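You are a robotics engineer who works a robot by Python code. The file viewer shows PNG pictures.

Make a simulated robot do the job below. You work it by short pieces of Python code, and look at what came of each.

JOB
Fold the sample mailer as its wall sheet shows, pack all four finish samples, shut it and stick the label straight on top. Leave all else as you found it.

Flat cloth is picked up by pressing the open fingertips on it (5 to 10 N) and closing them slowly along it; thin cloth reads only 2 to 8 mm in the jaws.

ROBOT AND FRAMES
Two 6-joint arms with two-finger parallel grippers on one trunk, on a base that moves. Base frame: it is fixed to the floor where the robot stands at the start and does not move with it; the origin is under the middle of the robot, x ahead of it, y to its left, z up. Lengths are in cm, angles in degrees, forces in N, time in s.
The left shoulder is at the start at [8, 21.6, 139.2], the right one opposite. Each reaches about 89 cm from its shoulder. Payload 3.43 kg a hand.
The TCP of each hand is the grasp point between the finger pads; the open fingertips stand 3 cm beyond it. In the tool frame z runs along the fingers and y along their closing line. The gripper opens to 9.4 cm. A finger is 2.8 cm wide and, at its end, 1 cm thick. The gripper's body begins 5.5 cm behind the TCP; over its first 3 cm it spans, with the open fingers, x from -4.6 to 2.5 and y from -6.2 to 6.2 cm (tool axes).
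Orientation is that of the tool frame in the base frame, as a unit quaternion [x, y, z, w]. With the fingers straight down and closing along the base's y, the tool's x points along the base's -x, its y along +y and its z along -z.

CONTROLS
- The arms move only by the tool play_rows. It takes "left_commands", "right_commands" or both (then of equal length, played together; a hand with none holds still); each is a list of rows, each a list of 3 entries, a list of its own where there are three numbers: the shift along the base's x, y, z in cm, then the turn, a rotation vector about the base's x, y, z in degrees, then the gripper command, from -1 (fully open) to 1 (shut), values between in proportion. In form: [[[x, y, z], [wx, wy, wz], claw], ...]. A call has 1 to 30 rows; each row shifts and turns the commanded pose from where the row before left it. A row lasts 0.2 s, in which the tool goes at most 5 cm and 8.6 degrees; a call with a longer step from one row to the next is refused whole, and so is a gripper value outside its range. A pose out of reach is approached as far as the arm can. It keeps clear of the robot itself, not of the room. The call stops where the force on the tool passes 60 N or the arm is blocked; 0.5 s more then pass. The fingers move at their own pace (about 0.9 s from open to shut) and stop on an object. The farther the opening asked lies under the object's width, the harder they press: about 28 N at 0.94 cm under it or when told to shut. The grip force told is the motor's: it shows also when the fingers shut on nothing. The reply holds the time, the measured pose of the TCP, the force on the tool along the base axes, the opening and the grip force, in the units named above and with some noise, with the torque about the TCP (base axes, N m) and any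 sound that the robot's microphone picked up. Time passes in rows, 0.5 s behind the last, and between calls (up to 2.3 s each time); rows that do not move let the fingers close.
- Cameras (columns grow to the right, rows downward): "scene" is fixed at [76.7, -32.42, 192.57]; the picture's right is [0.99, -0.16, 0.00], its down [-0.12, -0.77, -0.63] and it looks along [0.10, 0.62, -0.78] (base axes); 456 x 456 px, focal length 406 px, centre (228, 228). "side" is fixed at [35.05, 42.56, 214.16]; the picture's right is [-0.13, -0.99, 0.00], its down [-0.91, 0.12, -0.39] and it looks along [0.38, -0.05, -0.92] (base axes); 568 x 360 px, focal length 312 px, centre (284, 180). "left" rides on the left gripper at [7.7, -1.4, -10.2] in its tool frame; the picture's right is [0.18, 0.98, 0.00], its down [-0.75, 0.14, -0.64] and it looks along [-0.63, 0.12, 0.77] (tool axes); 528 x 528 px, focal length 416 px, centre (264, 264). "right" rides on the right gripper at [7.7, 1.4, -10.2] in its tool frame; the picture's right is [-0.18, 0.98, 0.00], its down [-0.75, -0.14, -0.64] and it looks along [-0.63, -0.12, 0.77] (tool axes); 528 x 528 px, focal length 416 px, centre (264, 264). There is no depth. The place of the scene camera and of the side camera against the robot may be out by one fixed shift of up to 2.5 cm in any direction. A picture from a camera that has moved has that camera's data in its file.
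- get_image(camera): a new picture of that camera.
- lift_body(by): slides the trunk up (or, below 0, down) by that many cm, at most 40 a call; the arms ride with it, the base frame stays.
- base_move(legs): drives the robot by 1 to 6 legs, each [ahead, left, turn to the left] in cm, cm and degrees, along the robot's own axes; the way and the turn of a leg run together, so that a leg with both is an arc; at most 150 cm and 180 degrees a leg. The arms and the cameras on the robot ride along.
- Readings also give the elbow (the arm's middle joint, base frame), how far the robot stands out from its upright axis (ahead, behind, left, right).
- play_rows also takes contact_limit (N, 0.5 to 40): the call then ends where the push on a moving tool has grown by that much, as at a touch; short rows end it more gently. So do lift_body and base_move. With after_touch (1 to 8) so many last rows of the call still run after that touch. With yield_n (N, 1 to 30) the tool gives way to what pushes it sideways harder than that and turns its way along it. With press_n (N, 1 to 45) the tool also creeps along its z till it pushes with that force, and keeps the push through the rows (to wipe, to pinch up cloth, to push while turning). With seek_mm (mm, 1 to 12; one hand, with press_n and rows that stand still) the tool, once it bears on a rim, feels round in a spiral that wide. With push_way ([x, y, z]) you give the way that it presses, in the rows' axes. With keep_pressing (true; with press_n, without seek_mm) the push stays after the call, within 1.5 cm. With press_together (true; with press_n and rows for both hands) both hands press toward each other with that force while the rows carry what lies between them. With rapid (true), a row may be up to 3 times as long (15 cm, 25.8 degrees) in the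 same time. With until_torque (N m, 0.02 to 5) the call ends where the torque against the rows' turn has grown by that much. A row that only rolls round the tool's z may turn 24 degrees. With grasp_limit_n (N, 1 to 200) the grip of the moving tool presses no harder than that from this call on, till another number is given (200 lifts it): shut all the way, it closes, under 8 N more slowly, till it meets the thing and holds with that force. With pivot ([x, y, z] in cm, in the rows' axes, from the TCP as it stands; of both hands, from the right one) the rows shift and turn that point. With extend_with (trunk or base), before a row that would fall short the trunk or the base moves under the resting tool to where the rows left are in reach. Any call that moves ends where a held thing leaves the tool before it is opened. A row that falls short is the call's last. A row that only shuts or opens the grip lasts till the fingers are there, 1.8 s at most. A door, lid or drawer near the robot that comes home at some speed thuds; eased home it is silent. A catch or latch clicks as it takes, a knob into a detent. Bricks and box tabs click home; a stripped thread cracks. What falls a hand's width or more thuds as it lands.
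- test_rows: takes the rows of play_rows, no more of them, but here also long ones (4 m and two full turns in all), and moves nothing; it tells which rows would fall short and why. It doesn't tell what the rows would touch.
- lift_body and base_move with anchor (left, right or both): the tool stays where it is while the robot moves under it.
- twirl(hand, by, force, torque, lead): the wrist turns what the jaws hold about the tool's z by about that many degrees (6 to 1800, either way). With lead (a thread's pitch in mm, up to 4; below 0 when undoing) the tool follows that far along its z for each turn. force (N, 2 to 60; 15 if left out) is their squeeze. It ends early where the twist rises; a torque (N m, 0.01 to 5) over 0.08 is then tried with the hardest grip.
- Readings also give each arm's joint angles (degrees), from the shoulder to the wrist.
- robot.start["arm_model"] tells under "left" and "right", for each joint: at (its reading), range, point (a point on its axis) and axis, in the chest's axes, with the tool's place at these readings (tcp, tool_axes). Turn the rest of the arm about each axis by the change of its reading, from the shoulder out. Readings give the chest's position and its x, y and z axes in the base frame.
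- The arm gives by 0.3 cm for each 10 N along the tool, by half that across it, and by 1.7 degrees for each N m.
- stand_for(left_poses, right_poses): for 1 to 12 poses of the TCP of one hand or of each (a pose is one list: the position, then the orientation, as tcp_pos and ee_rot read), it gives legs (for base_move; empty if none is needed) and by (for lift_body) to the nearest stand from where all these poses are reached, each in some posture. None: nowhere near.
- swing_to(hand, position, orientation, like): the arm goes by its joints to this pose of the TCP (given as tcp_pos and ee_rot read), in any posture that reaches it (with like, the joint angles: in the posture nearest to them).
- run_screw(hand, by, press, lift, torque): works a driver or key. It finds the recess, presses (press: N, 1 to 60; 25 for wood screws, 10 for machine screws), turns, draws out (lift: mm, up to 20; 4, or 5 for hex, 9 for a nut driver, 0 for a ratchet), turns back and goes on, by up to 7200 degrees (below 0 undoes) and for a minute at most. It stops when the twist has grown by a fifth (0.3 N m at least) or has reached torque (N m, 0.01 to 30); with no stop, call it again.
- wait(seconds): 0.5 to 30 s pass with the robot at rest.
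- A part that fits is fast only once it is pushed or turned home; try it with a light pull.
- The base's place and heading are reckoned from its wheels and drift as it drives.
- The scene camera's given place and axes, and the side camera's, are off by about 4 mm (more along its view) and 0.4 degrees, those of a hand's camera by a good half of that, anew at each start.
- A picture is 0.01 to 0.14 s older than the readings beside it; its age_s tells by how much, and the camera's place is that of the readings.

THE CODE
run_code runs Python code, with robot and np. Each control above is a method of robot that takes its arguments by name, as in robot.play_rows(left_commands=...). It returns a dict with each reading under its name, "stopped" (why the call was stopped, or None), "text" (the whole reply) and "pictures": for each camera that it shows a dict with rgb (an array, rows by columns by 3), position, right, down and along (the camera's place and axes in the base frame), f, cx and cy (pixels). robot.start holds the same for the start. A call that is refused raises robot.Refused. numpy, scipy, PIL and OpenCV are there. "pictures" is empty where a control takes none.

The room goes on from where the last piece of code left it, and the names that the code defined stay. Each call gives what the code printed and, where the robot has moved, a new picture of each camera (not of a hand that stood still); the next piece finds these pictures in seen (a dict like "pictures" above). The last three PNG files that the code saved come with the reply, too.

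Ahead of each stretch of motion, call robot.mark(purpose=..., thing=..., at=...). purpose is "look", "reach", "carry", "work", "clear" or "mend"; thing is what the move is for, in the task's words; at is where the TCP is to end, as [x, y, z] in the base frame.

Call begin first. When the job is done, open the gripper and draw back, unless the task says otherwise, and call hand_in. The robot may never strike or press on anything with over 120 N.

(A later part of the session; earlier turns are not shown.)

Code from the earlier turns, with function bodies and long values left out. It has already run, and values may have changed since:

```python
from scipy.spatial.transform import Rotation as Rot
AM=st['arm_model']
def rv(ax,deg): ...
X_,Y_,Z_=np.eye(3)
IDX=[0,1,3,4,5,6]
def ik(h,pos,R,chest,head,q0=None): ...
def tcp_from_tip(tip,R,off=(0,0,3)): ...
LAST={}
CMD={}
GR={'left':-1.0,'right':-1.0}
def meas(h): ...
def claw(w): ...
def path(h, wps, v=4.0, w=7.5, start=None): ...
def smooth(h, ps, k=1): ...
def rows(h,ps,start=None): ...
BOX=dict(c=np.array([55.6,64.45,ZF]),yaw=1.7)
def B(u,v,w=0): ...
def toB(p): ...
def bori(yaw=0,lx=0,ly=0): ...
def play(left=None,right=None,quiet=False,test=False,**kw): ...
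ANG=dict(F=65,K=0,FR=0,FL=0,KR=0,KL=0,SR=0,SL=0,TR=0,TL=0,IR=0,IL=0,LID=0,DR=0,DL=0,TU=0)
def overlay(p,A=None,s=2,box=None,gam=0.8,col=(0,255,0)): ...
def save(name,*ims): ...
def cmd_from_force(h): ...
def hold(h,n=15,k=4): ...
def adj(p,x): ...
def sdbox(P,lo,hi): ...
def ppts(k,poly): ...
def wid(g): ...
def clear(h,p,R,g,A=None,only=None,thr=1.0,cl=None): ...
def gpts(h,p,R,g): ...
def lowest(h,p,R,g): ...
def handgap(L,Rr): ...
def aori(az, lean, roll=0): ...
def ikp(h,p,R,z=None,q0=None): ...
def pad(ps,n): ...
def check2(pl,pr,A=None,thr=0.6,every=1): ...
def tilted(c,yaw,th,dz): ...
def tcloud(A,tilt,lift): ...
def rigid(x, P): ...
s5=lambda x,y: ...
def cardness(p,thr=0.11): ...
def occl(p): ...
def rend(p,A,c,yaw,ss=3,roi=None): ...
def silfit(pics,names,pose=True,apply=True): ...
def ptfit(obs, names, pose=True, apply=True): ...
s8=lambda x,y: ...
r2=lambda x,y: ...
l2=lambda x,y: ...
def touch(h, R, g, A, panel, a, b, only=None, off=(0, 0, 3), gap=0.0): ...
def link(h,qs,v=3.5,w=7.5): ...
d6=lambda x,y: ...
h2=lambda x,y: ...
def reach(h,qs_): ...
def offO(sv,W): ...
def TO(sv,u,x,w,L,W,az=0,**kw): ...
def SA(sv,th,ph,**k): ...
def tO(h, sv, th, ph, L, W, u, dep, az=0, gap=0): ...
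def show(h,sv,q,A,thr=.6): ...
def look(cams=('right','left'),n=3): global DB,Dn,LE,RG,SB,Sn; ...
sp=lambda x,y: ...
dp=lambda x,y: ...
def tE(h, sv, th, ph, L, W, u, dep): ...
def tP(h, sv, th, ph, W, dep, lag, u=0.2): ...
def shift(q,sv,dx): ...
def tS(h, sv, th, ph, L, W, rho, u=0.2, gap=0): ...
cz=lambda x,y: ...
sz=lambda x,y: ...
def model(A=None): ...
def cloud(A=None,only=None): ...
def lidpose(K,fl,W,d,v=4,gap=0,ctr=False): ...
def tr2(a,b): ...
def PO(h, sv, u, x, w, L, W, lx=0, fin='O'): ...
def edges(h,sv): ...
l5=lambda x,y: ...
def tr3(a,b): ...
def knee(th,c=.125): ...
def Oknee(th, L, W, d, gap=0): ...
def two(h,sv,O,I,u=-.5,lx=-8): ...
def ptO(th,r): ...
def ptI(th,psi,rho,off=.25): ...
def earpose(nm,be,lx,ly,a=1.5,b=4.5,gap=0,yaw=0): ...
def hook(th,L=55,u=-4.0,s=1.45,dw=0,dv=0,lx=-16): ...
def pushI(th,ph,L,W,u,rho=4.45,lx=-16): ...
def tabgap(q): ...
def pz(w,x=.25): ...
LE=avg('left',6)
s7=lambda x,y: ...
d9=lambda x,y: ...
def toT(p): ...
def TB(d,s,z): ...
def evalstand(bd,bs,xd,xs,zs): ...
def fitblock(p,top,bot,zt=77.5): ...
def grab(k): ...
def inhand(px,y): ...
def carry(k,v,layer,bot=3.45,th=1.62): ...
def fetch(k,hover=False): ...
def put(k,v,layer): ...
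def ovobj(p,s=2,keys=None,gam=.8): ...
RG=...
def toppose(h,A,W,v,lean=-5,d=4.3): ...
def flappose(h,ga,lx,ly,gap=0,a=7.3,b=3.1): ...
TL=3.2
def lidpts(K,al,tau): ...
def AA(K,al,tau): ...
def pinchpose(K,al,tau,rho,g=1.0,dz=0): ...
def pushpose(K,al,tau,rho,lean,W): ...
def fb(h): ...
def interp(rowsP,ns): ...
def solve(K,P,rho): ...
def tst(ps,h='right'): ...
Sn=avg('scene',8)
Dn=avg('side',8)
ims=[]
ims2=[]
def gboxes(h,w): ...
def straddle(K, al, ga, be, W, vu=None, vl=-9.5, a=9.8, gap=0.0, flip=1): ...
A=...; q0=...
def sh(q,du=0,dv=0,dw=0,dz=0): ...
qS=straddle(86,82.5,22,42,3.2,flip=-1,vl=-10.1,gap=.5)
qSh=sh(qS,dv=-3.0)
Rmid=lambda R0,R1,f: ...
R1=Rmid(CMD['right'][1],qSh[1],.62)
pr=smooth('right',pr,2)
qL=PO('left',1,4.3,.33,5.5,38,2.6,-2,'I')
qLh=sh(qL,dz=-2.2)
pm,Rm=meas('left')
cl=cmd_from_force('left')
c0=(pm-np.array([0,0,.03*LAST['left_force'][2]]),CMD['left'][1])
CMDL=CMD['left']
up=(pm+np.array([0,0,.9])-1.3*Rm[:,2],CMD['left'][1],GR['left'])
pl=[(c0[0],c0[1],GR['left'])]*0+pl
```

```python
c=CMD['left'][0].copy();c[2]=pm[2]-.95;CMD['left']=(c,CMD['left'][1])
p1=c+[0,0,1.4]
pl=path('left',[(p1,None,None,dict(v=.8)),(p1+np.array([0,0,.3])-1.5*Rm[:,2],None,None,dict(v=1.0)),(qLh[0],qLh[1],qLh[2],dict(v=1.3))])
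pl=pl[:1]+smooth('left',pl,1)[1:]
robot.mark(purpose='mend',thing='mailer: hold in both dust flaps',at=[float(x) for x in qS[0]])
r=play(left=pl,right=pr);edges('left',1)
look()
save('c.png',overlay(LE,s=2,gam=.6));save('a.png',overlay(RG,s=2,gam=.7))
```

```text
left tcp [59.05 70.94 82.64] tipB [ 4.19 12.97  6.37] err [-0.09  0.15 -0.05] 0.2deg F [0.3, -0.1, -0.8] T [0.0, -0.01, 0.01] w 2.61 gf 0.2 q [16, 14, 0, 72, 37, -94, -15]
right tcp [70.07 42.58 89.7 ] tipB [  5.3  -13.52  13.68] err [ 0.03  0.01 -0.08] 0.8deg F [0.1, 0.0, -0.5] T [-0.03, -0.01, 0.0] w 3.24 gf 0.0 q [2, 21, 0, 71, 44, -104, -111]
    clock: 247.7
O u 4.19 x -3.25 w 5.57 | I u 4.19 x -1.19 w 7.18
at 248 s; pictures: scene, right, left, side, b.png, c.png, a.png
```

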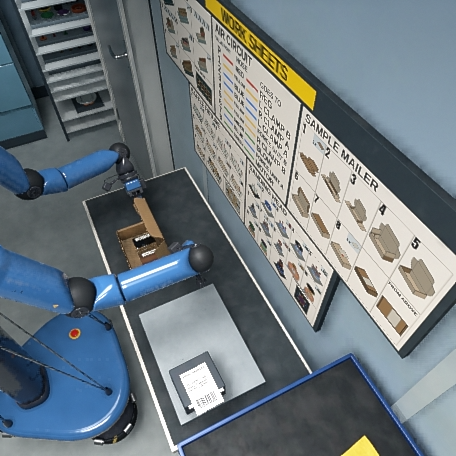

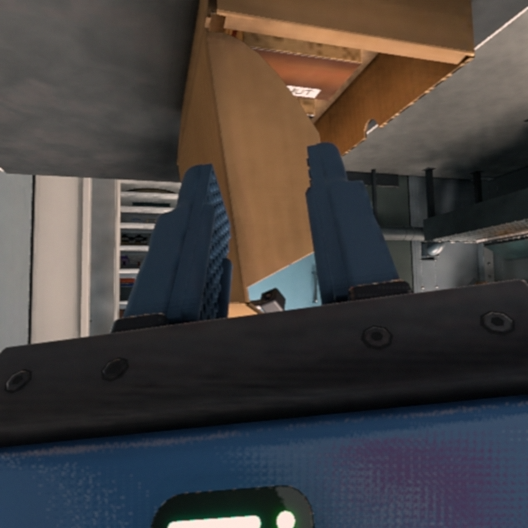

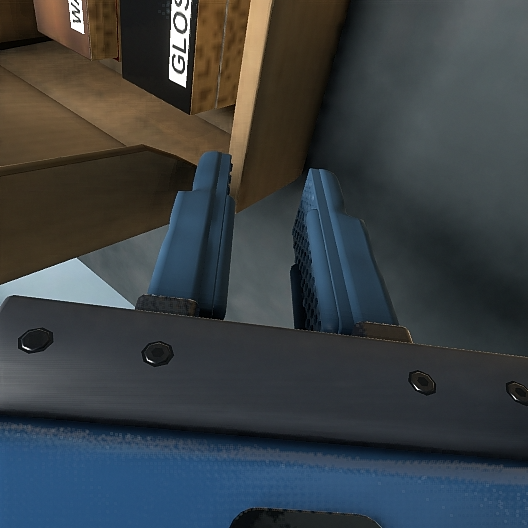

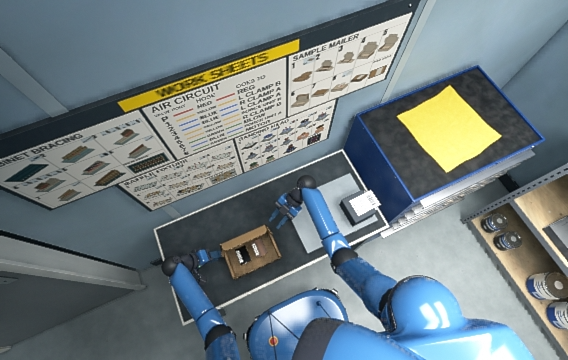

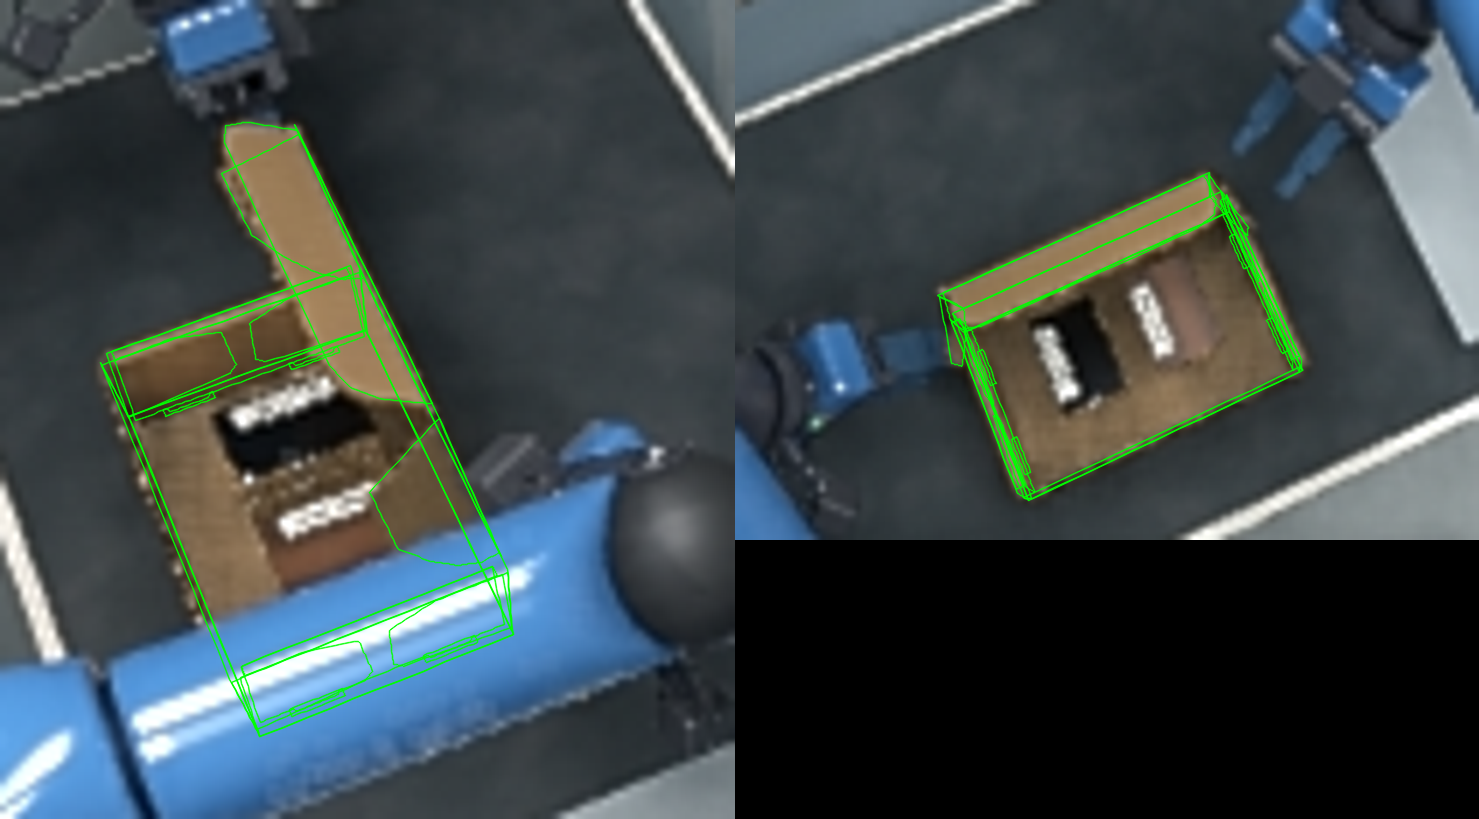

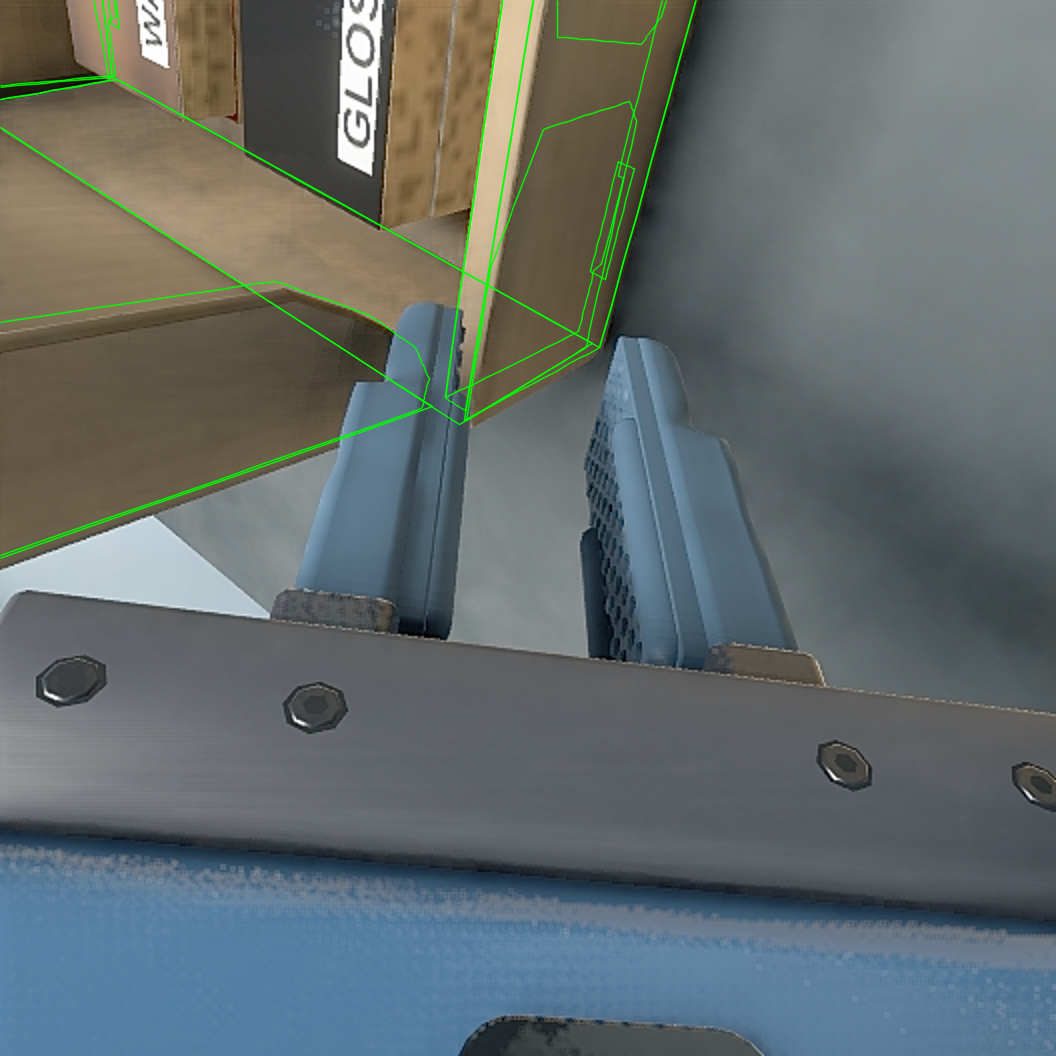

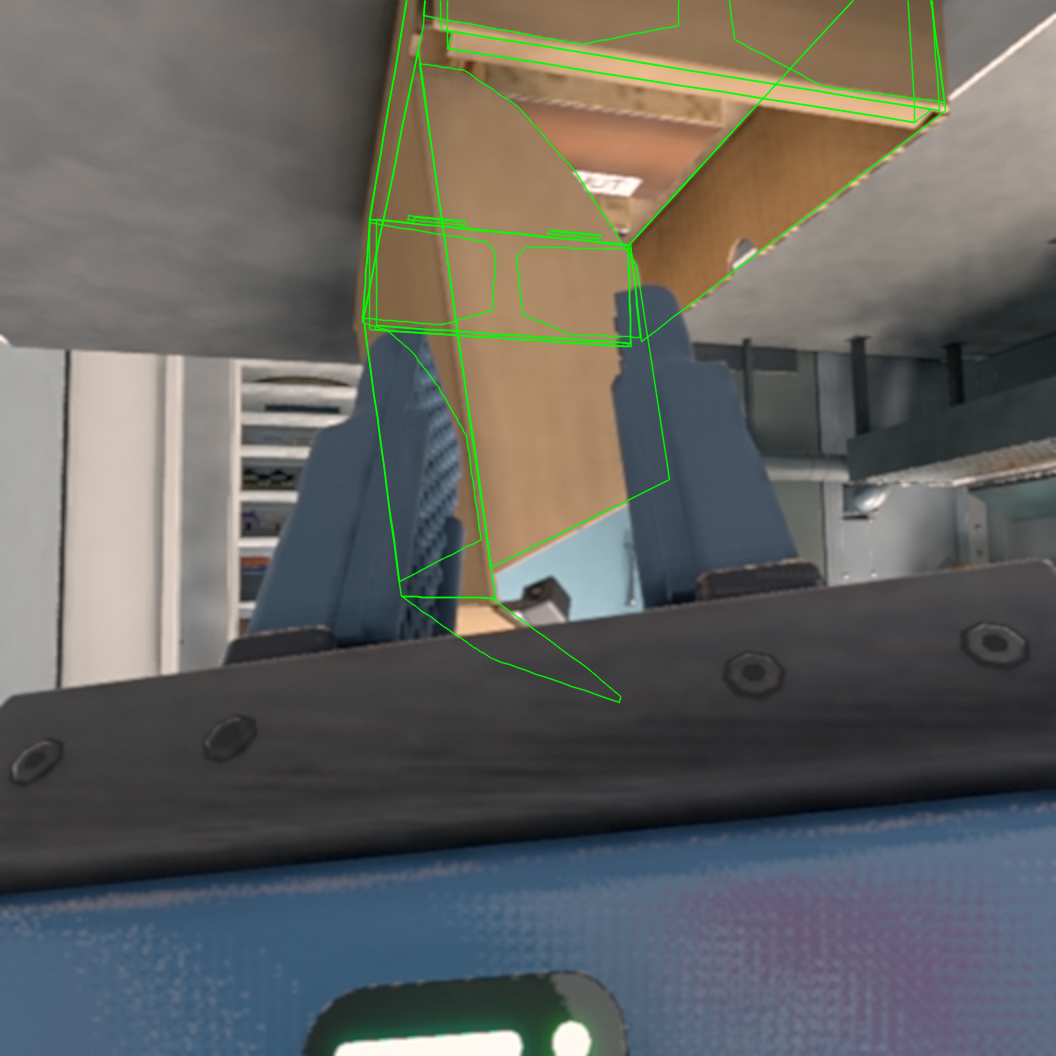

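```python
qL=PO('left',1,4.35,.40,5.5,38,2.6,-2,'I')
pre=sh(qL,dv=.12,dw=.45)
pl=path('left',[(pre[0],pre[1],pre[2],dict(v=.6)),(qL[0],qL[1],qL[2],dict(v=.3))])
pr=path('right',[qS],v=.9)
robot.mark(purpose='reach',thing='mailer: both dust flaps',at=[float(x) for x in qS[0]])
r=play(left=pl,right=pr);edges('left',1)
r=hold('left',27,k=5);edges('left',1)
ANG.update(DL=82,DR=81);look();save('c.png',overlay(LE,s=4,box=(100,60,340,260),gam=.55),overlay(LE,False,s=4,box=(100,60,340,260),gam=.55))
```

```text
left tcp [59.72 69.55 80.99] tipB [ 4.42 11.44  4.73] err [0.02 0.08 0.03] 0.4deg F [-0.7, 2.5, 1.9] T [-0.04, -0.02, 0.03] w 2.6 gf 0.1 q [14, 14, 0, 69, 37, -91, -15]
right tcp [69.2  45.35 89.73] tipB [  5.32 -10.62  13.71] err [ 0.08 -0.07 -0.05] 0.8deg F [0.5, -1.1, -0.5] T [0.02, -0.01, 0.02] w 3.24 gf 0.1 q [-1, 21, 0, 71, 44, -102, -108]
    clock: 249.3
O u 4.41 x -1.71 w 3.93 | I u 4.42 x 0.34 w 5.53
left tcp [59.69 69.76 80.49] tipB [ 4.44 11.59  4.28] err [-0.01  0.29  0.38] 1.5deg F [-1.7, 0.6, 25.0] T [-0.81, 0.08, -0.07] w 2.9 gf 7.3 q [15, 15, 0, 66, 38, -90, -17]
    clock: 250.6
O u 4.44 x -1.96 w 3.35 | I u 4.44 x 0.28 w 5.20
at 251 s; pictures: scene, right, left, side, a.png, b.png, c.png
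```

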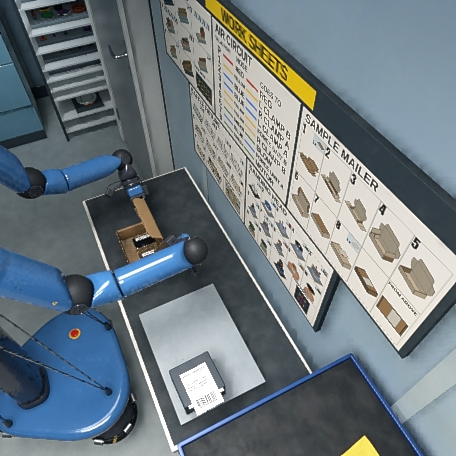

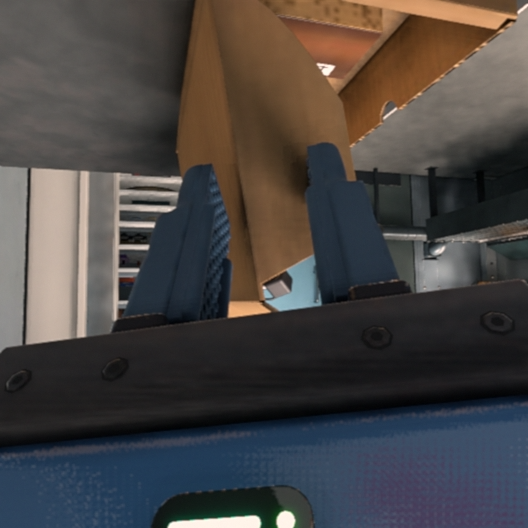

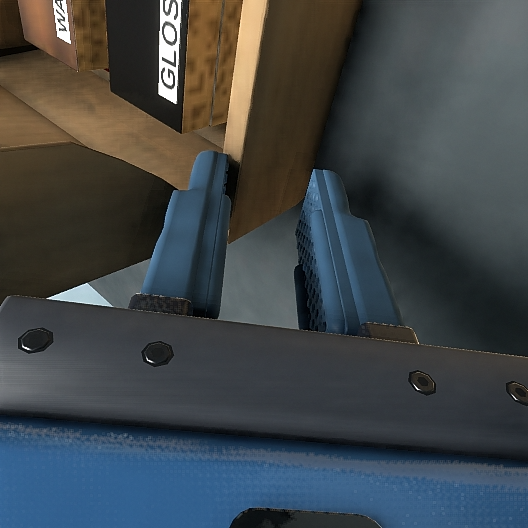

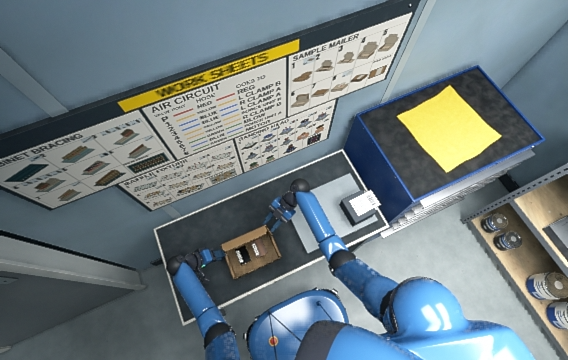

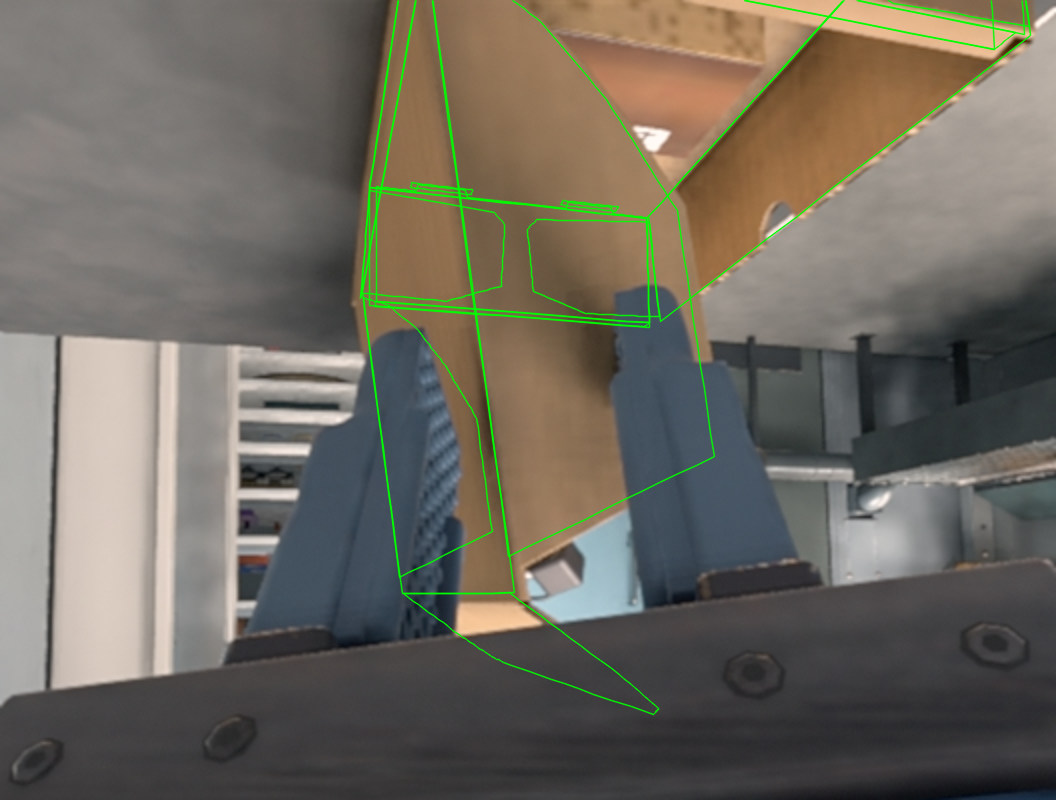

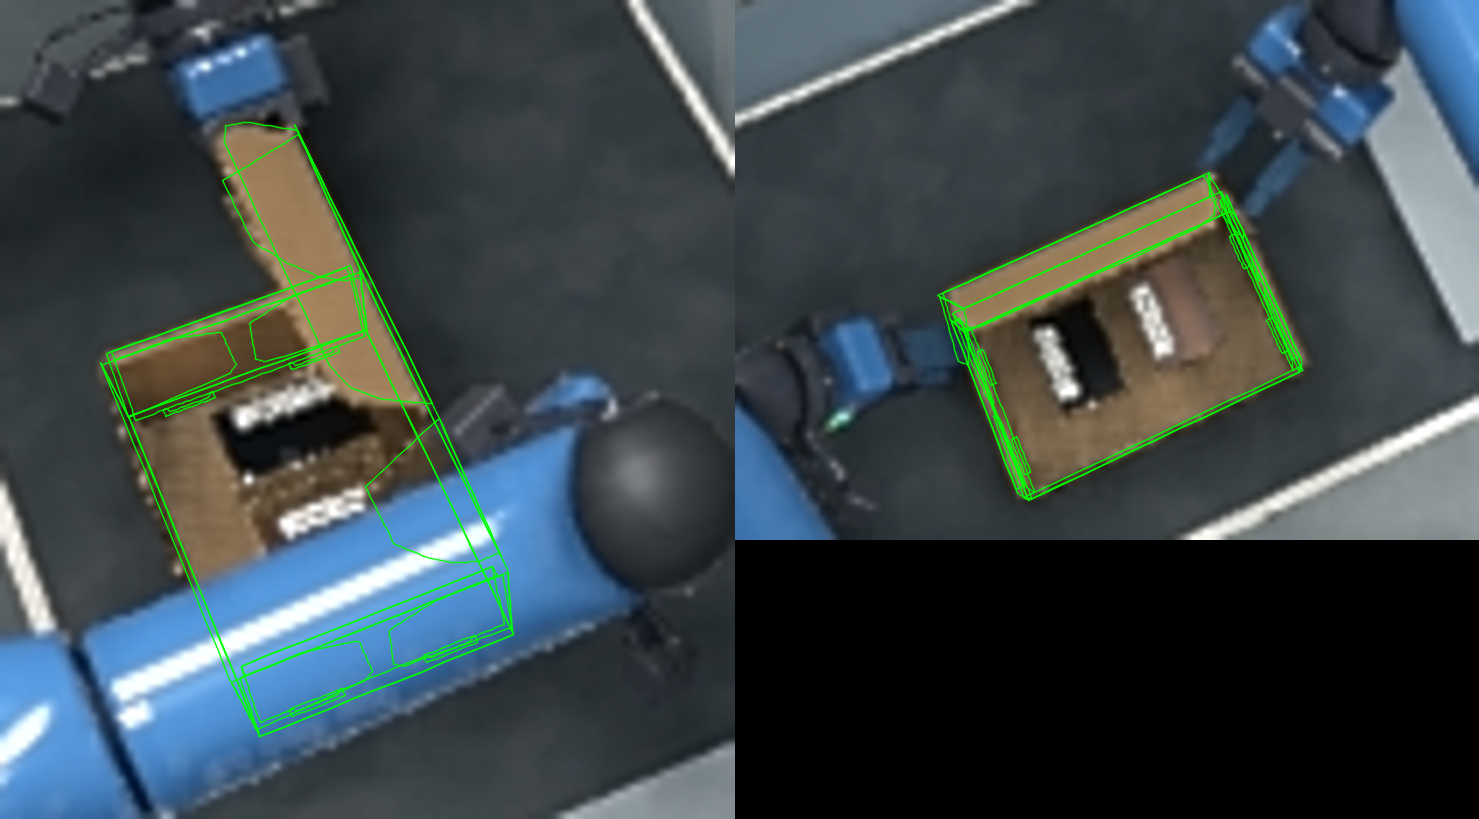

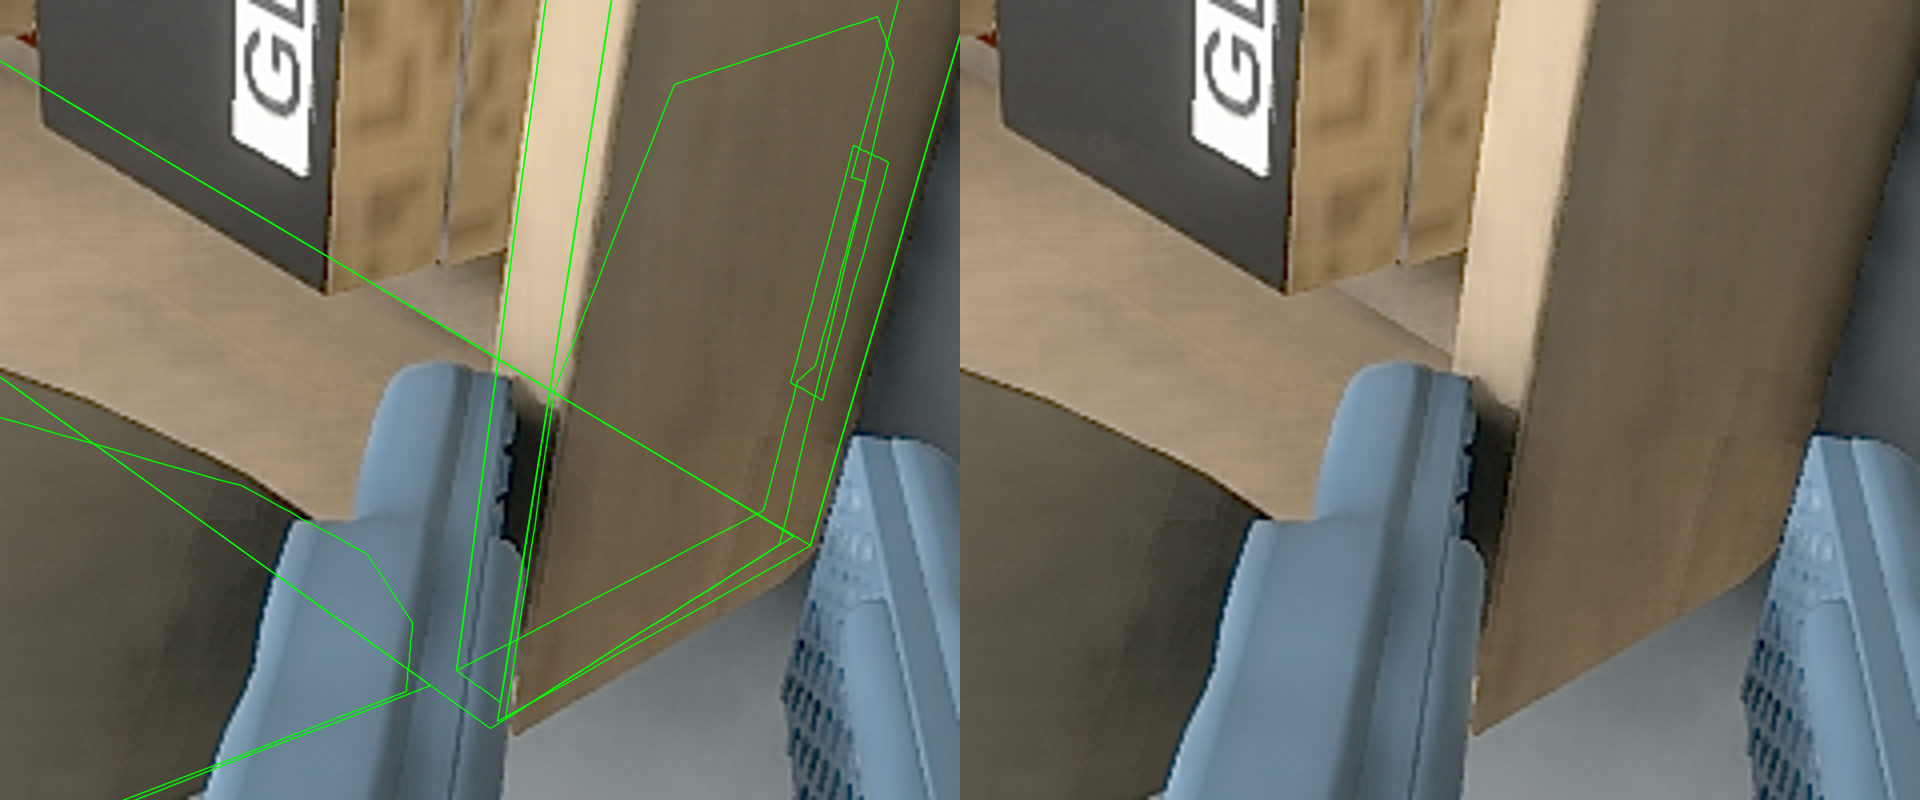

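```python
SP=[(86,82,22,42,-10.1,.5),(87,79,22,41,-9.55,.05),(90,68,22,38,-9.5,0),(90,55,22,34,-9.5,0),(90,42,22,31,-9.55,0)]
S=interp(SP,[2,3,4,4]);ps=[straddle(K,al,ga,be,3.2,vl=vl,gap=gp,flip=-1) for K,al,ga,be,vl,gp in S]
robot.mark(purpose='work',thing='mailer: lower the lid, dust flaps inside',at=[float(x) for x in ps[-1][0]])
if play(right=ps,test=True): r=play(right=ps,contact_limit=9)
print(fb('left'),fb('right'));edges('left',1)
ANG.update(AA(90,42,46));ANG.update(DL=90,DR=92);look();save('c.png',overlay(LE,s=2,box=(0,0,528,400),gam=.55))
```

```text
right tcp [62.45 43.59 85.94] tipB [-0.55 -9.89 10.28] err [ 0.1  -0.08  0.19] 0.4deg F [1.9, 1.3, 2.5] T [0.03, 0.01, -0.08] w 3.28 gf 2.1 q [1, -2, 0, 90, 54, -80, -143]
    clock: 254.3
(array([-2.5,  1.4, 25.6]), array([-0.74,  0.45, -0.06])) (array([2.2, 0.7, 2.5]), array([ 0.03,  0.  , -0.08]))
O u 4.42 x -2.00 w 3.33 | I u 4.44 x 0.24 w 5.17
at 254 s; pictures: scene, right, side, a.png, b.png, c.png
```

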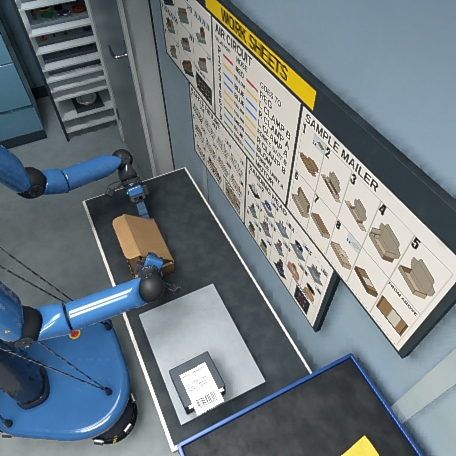

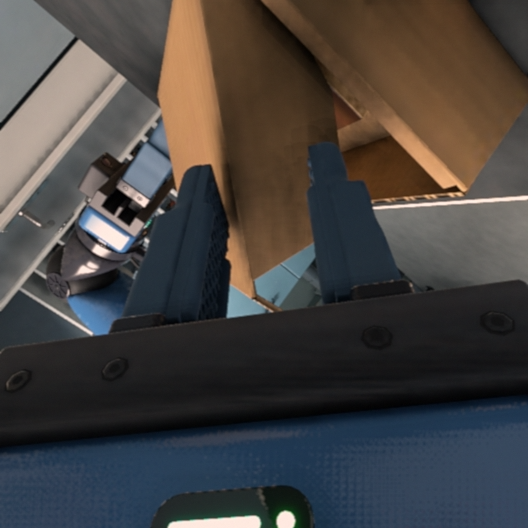

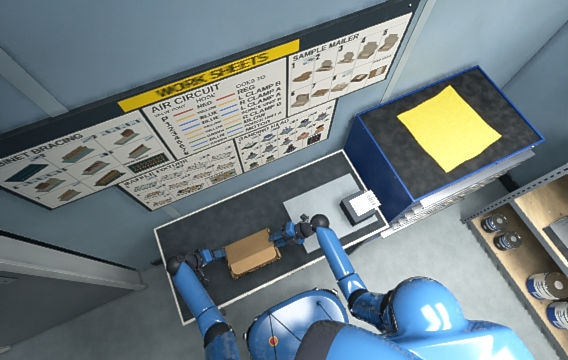

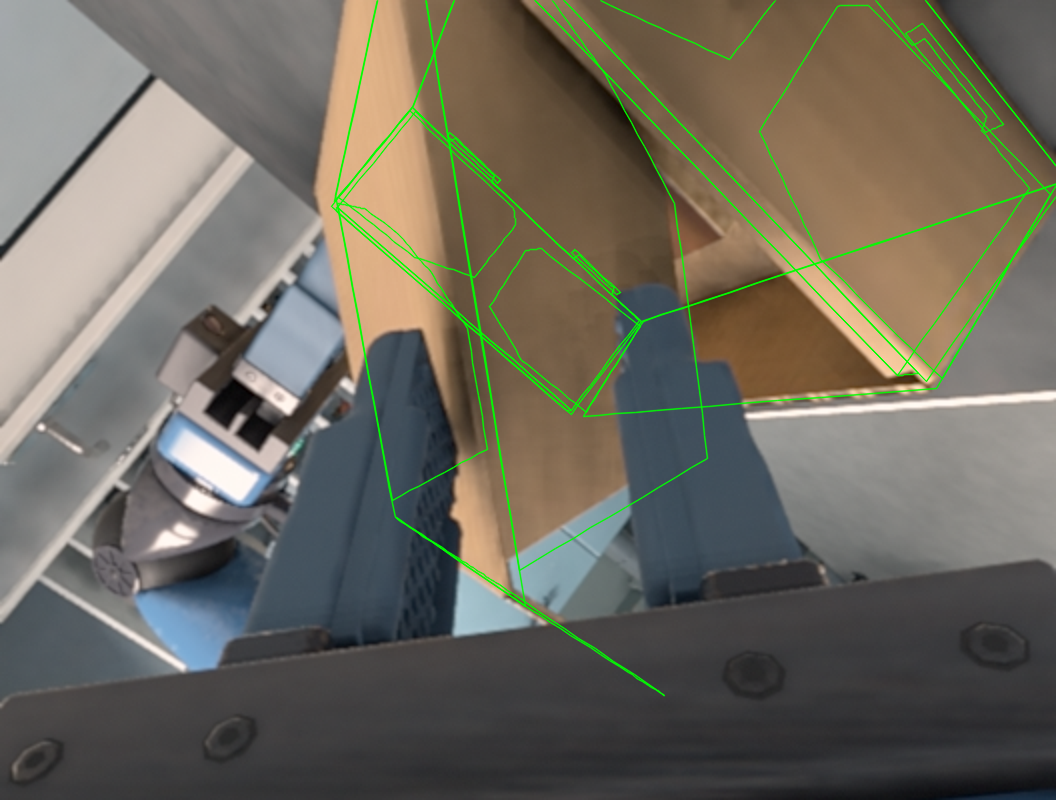

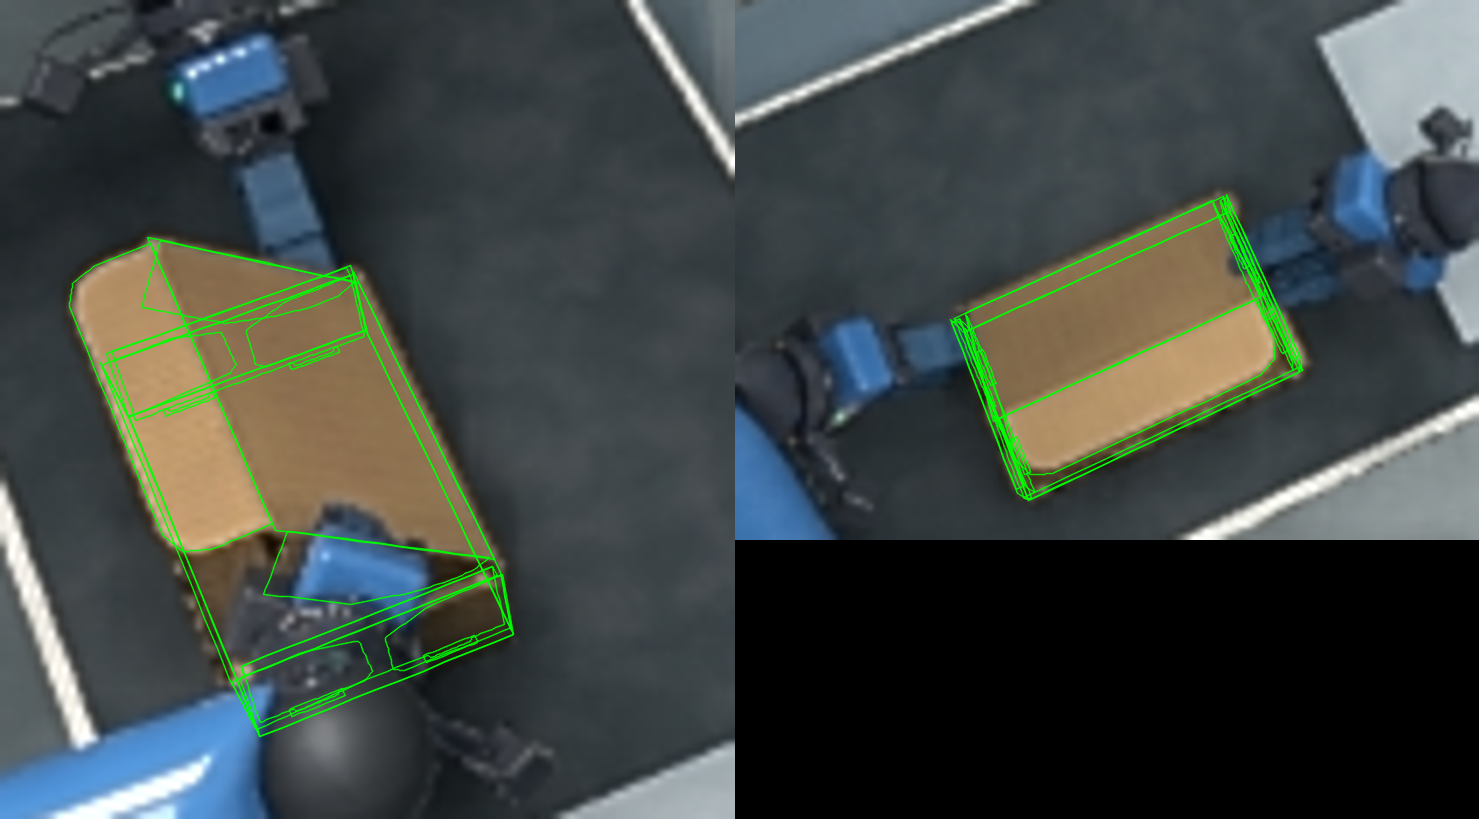

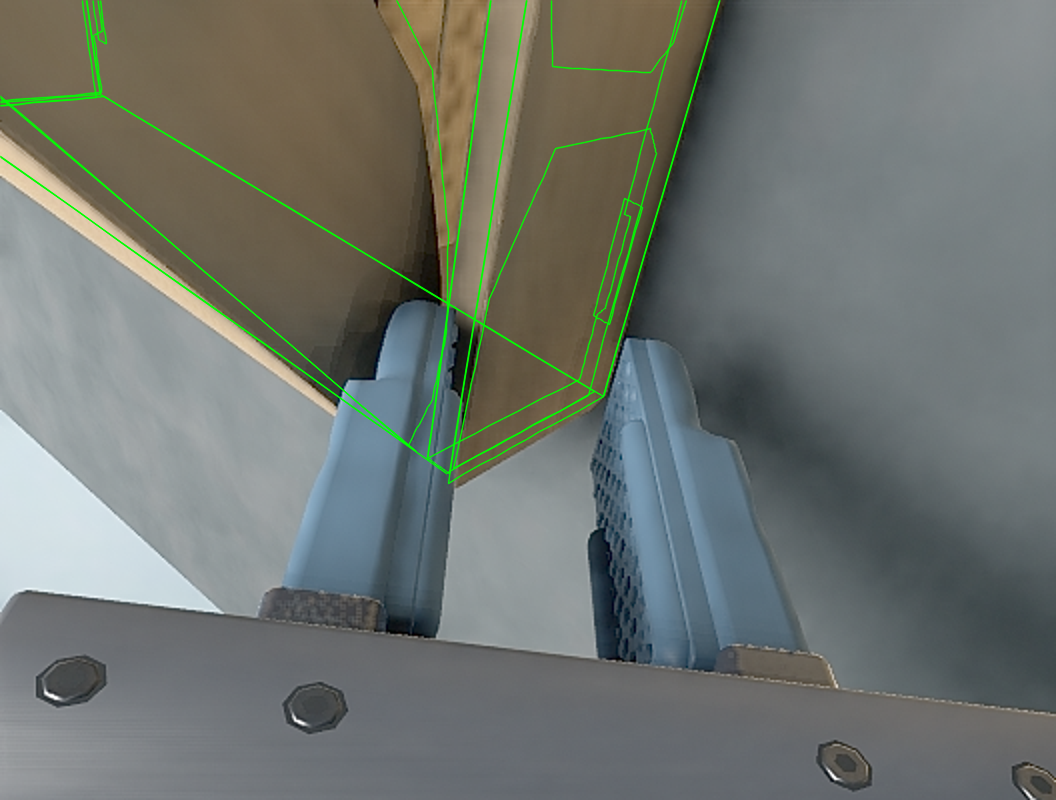

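```python
SP=[(90,42,22,31,3.2,-8.35),(89,34,23,30,3.2,-8.33),(88,28,44,25,3.6,-8.3),(87,20,58,20,4,-8.3),(86,7,66,16,4.5,-8.3)]
S=interp(SP,[2,3,2,3]);ps=[straddle(K,al,ga,be,W,vu=vu,flip=-1) for K,al,ga,be,W,vu in S]
print(np.round([np.linalg.norm(x[1]) for x in rows('right',ps)],1),[ikp('right',q[0],q[1]) for q in ps[3::3]])
print([[c for c in clear('right',*q,A=AA(s[0],s[1],47),thr=1.0) if c[1] not in('LID','DR')][:1] for q,s in zip(ps,S)])
robot.mark(purpose='work',thing='mailer: press the lid down',at=[float(x) for x in ps[-1][0]])
if play(right=ps,test=True): r=play(right=ps,contact_limit=10)
print(fb('left'),fb('right'));edges('left',1)
ANG.update(AA(86,7,47));ANG.update(DL=88,DR=86);look();save('c.png',overlay(LE,s=2,box=(0,0,528,400),gam=.55))
```

```text
[3.9 3.9 7.3 7.2 7.2 7.5 7.4 4.2 4.2 4.1] ['m17 [-2, -1, 90, 46, -81, -155]', 'm13 [-9, 2, 93, 29, -87, -159]', 'm9 [-14, -2, 95, 20, -79, -163]']
[[], [], [], [], [], [], [], [], [], []]
right tcp [61.15 43.59 82.48] tipB [ -1.77 -10.71   5.86] err [-0.16 -0.16  0.08] 0.6deg F [-1.1, -0.1, 1.1] T [0.08, 0.04, 0.0] w 4.53 gf 0.5 q [-14, -3, 0, 96, 20, -79, -163]
    clock: 257.6
(array([-3.3,  1.6, 27. ]), array([-0.8 ,  0.33, -0.09])) (array([-1.1,  0.2,  1.1]), array([0.09, 0.01, 0.  ]))
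O u 4.44 x -1.96 w 3.32 | I u 4.44 x 0.27 w 5.17
at 258 s; pictures: scene, right, side, a.png, b.png, c.png
```

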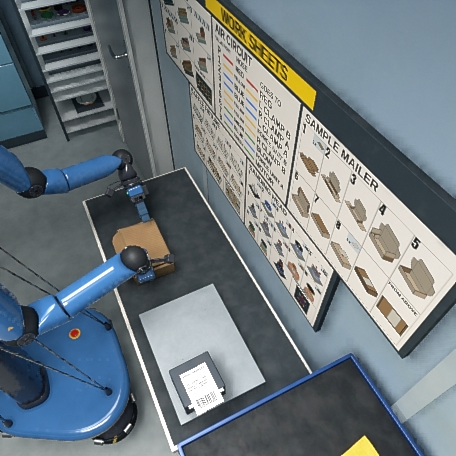

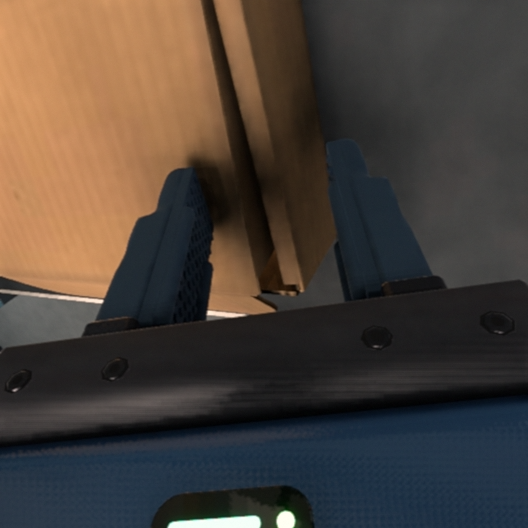

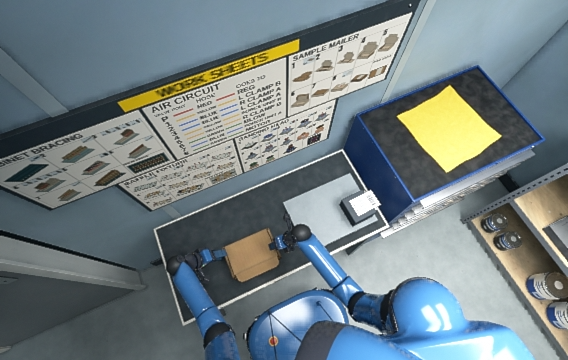

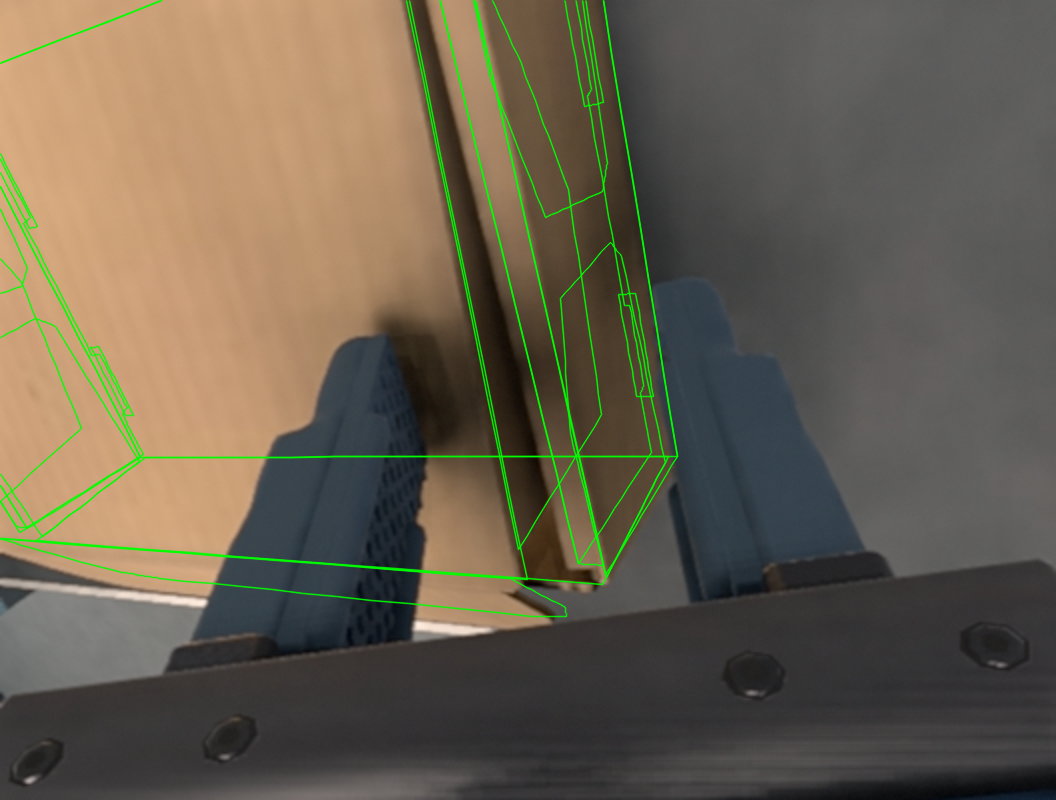

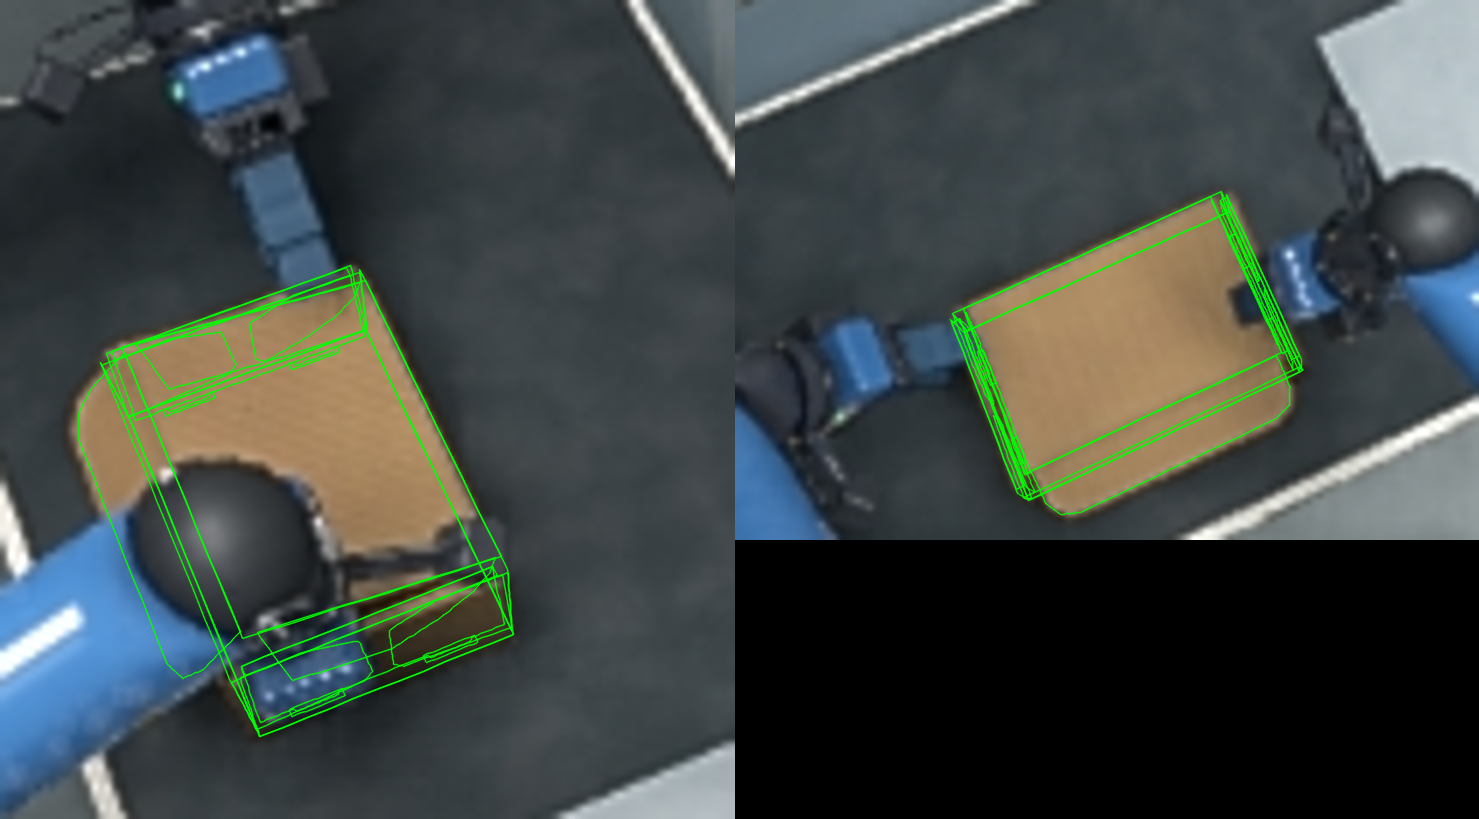

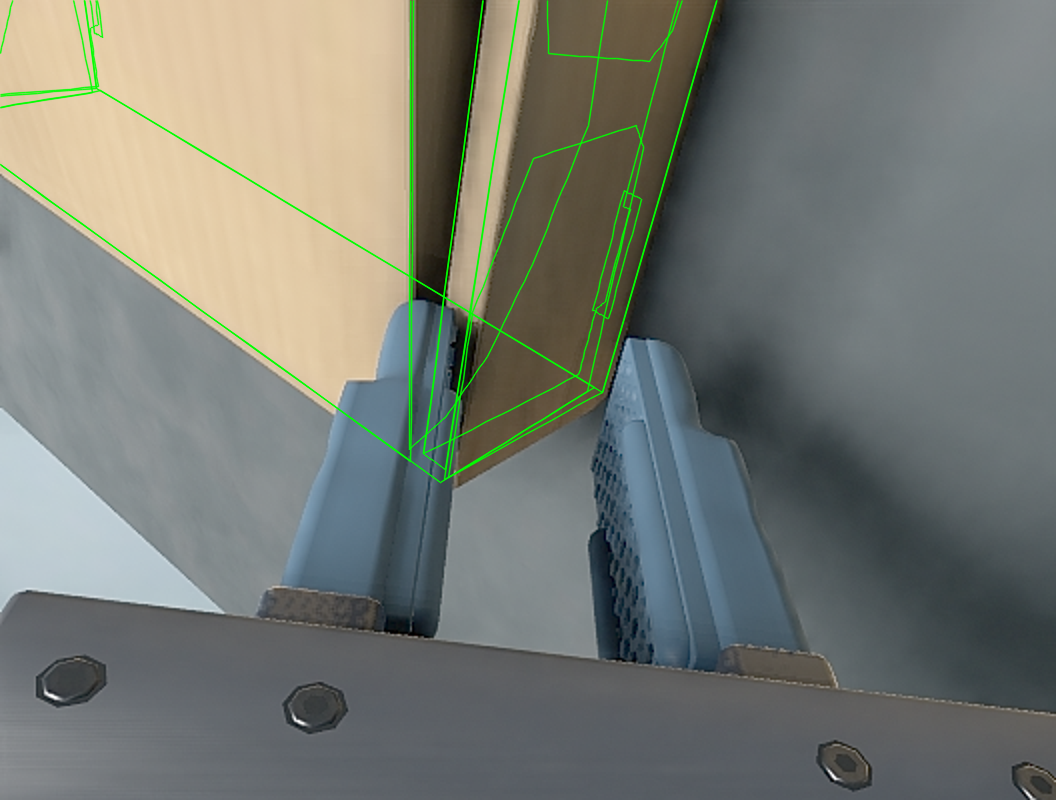

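```python
SP=[(86,7,66,16,4.5,-8.3,9.8),(86,28,66,20,4.5,-8.2,9.9),(86,48,60,38,4.5,-8.0,10.4)]
S=interp(SP,[4,4]);ps=[straddle(K,al,ga,be,W,vu=vu,a=a,flip=-1) for K,al,ga,be,W,vu,a in S]
Rt=bori(90,-42,0)
# turn toward the next pose on the way, about the touching fingertip
out=[];R00=CMD['right'][1]
for i,q in enumerate(ps):
    P=q[0]+q[1]@np.array([-1.38,-2.25,TL]);Rn=Rmid(R00,Rt,.03*(i+1))
    out.append((P-Rn@np.array([-1.38,-2.25,TL]),Rn,q[2]))
print(np.degrees(Rot.from_matrix(Rt@R00.T).magnitude()),[ikp('right',q[0],q[1]) for q in out[1::3]])
for q,s in zip(out,S): print(round(s[1]),clear('right',*q,A=AA(86,s[1],47),thr=.8)[:4])
```

```text
84.16787063162914 ['m15 [-14, -3, 99, 20, -79, -157]', 'm23 [-14, -4, 104, 18, -78, -149]', 'm32 [-15, -4, 108, 16, -78, -140]']
12 [(0.08, 'LID', 'fmt'), (0.52, 'LID', 'fm')]
18 [(0.09, 'LID', 'fmt'), (0.5, 'LID', 'fm')]
23 [(0.1, 'LID', 'fmt'), (0.45, 'LID', 'fm')]
28 [(0.09, 'LID', 'fmt'), (0.4, 'LID', 'fm')]
33 [(0.02, 'LID', 'fmt'), (0.36, 'LID', 'fm')]
38 [(0.06, 'LID', 'fmt'), (0.33, 'LID', 'fm')]
43 [(0.09, 'LID', 'fmt'), (0.28, 'LID', 'fm')]
48 [(0.09, 'LID', 'fmt'), (0.23, 'LID', 'fm'), (0.73, 'LID', 'fm2'), (0.78, 'TU', 'fm2')]
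at 258 s; pictures: none, as the robot has not moved
```

```python
robot.mark(purpose='reach',thing='mailer: tuck flap',at=[float(x) for x in out[-1][0]])
if play(right=out,test=True): r=play(right=out)
print(fb('left'),fb('right'));edges('left',1)
ANG.update(AA(86,40,47));ANG.update(DL=88,DR=86);look();save('c.png',overlay(LE,s=2,box=(0,0,528,400),gam=.55))
```

```text
right tcp [62.75 44.22 88.59] tipB [  0.42 -10.64  12.09] err [ 0.01 -0.11 -0.02] 0.3deg F [0.5, -1.1, 0.2] T [-0.02, -0.02, 0.0] w 4.55 gf 0.0 q [-15, -5, 0, 108, 16, -78, -140]
    clock: 260.4
(array([-3.4,  1.2, 27. ]), array([-0.84,  0.39, -0.1 ])) (array([ 0.1, -1.2,  0.2]), array([-0.03, -0.01,  0.  ]))
O u 4.45 x -1.92 w 3.32 | I u 4.45 x 0.30 w 5.17
at 260 s; pictures: scene, right, side, a.png, b.png, c.png
```

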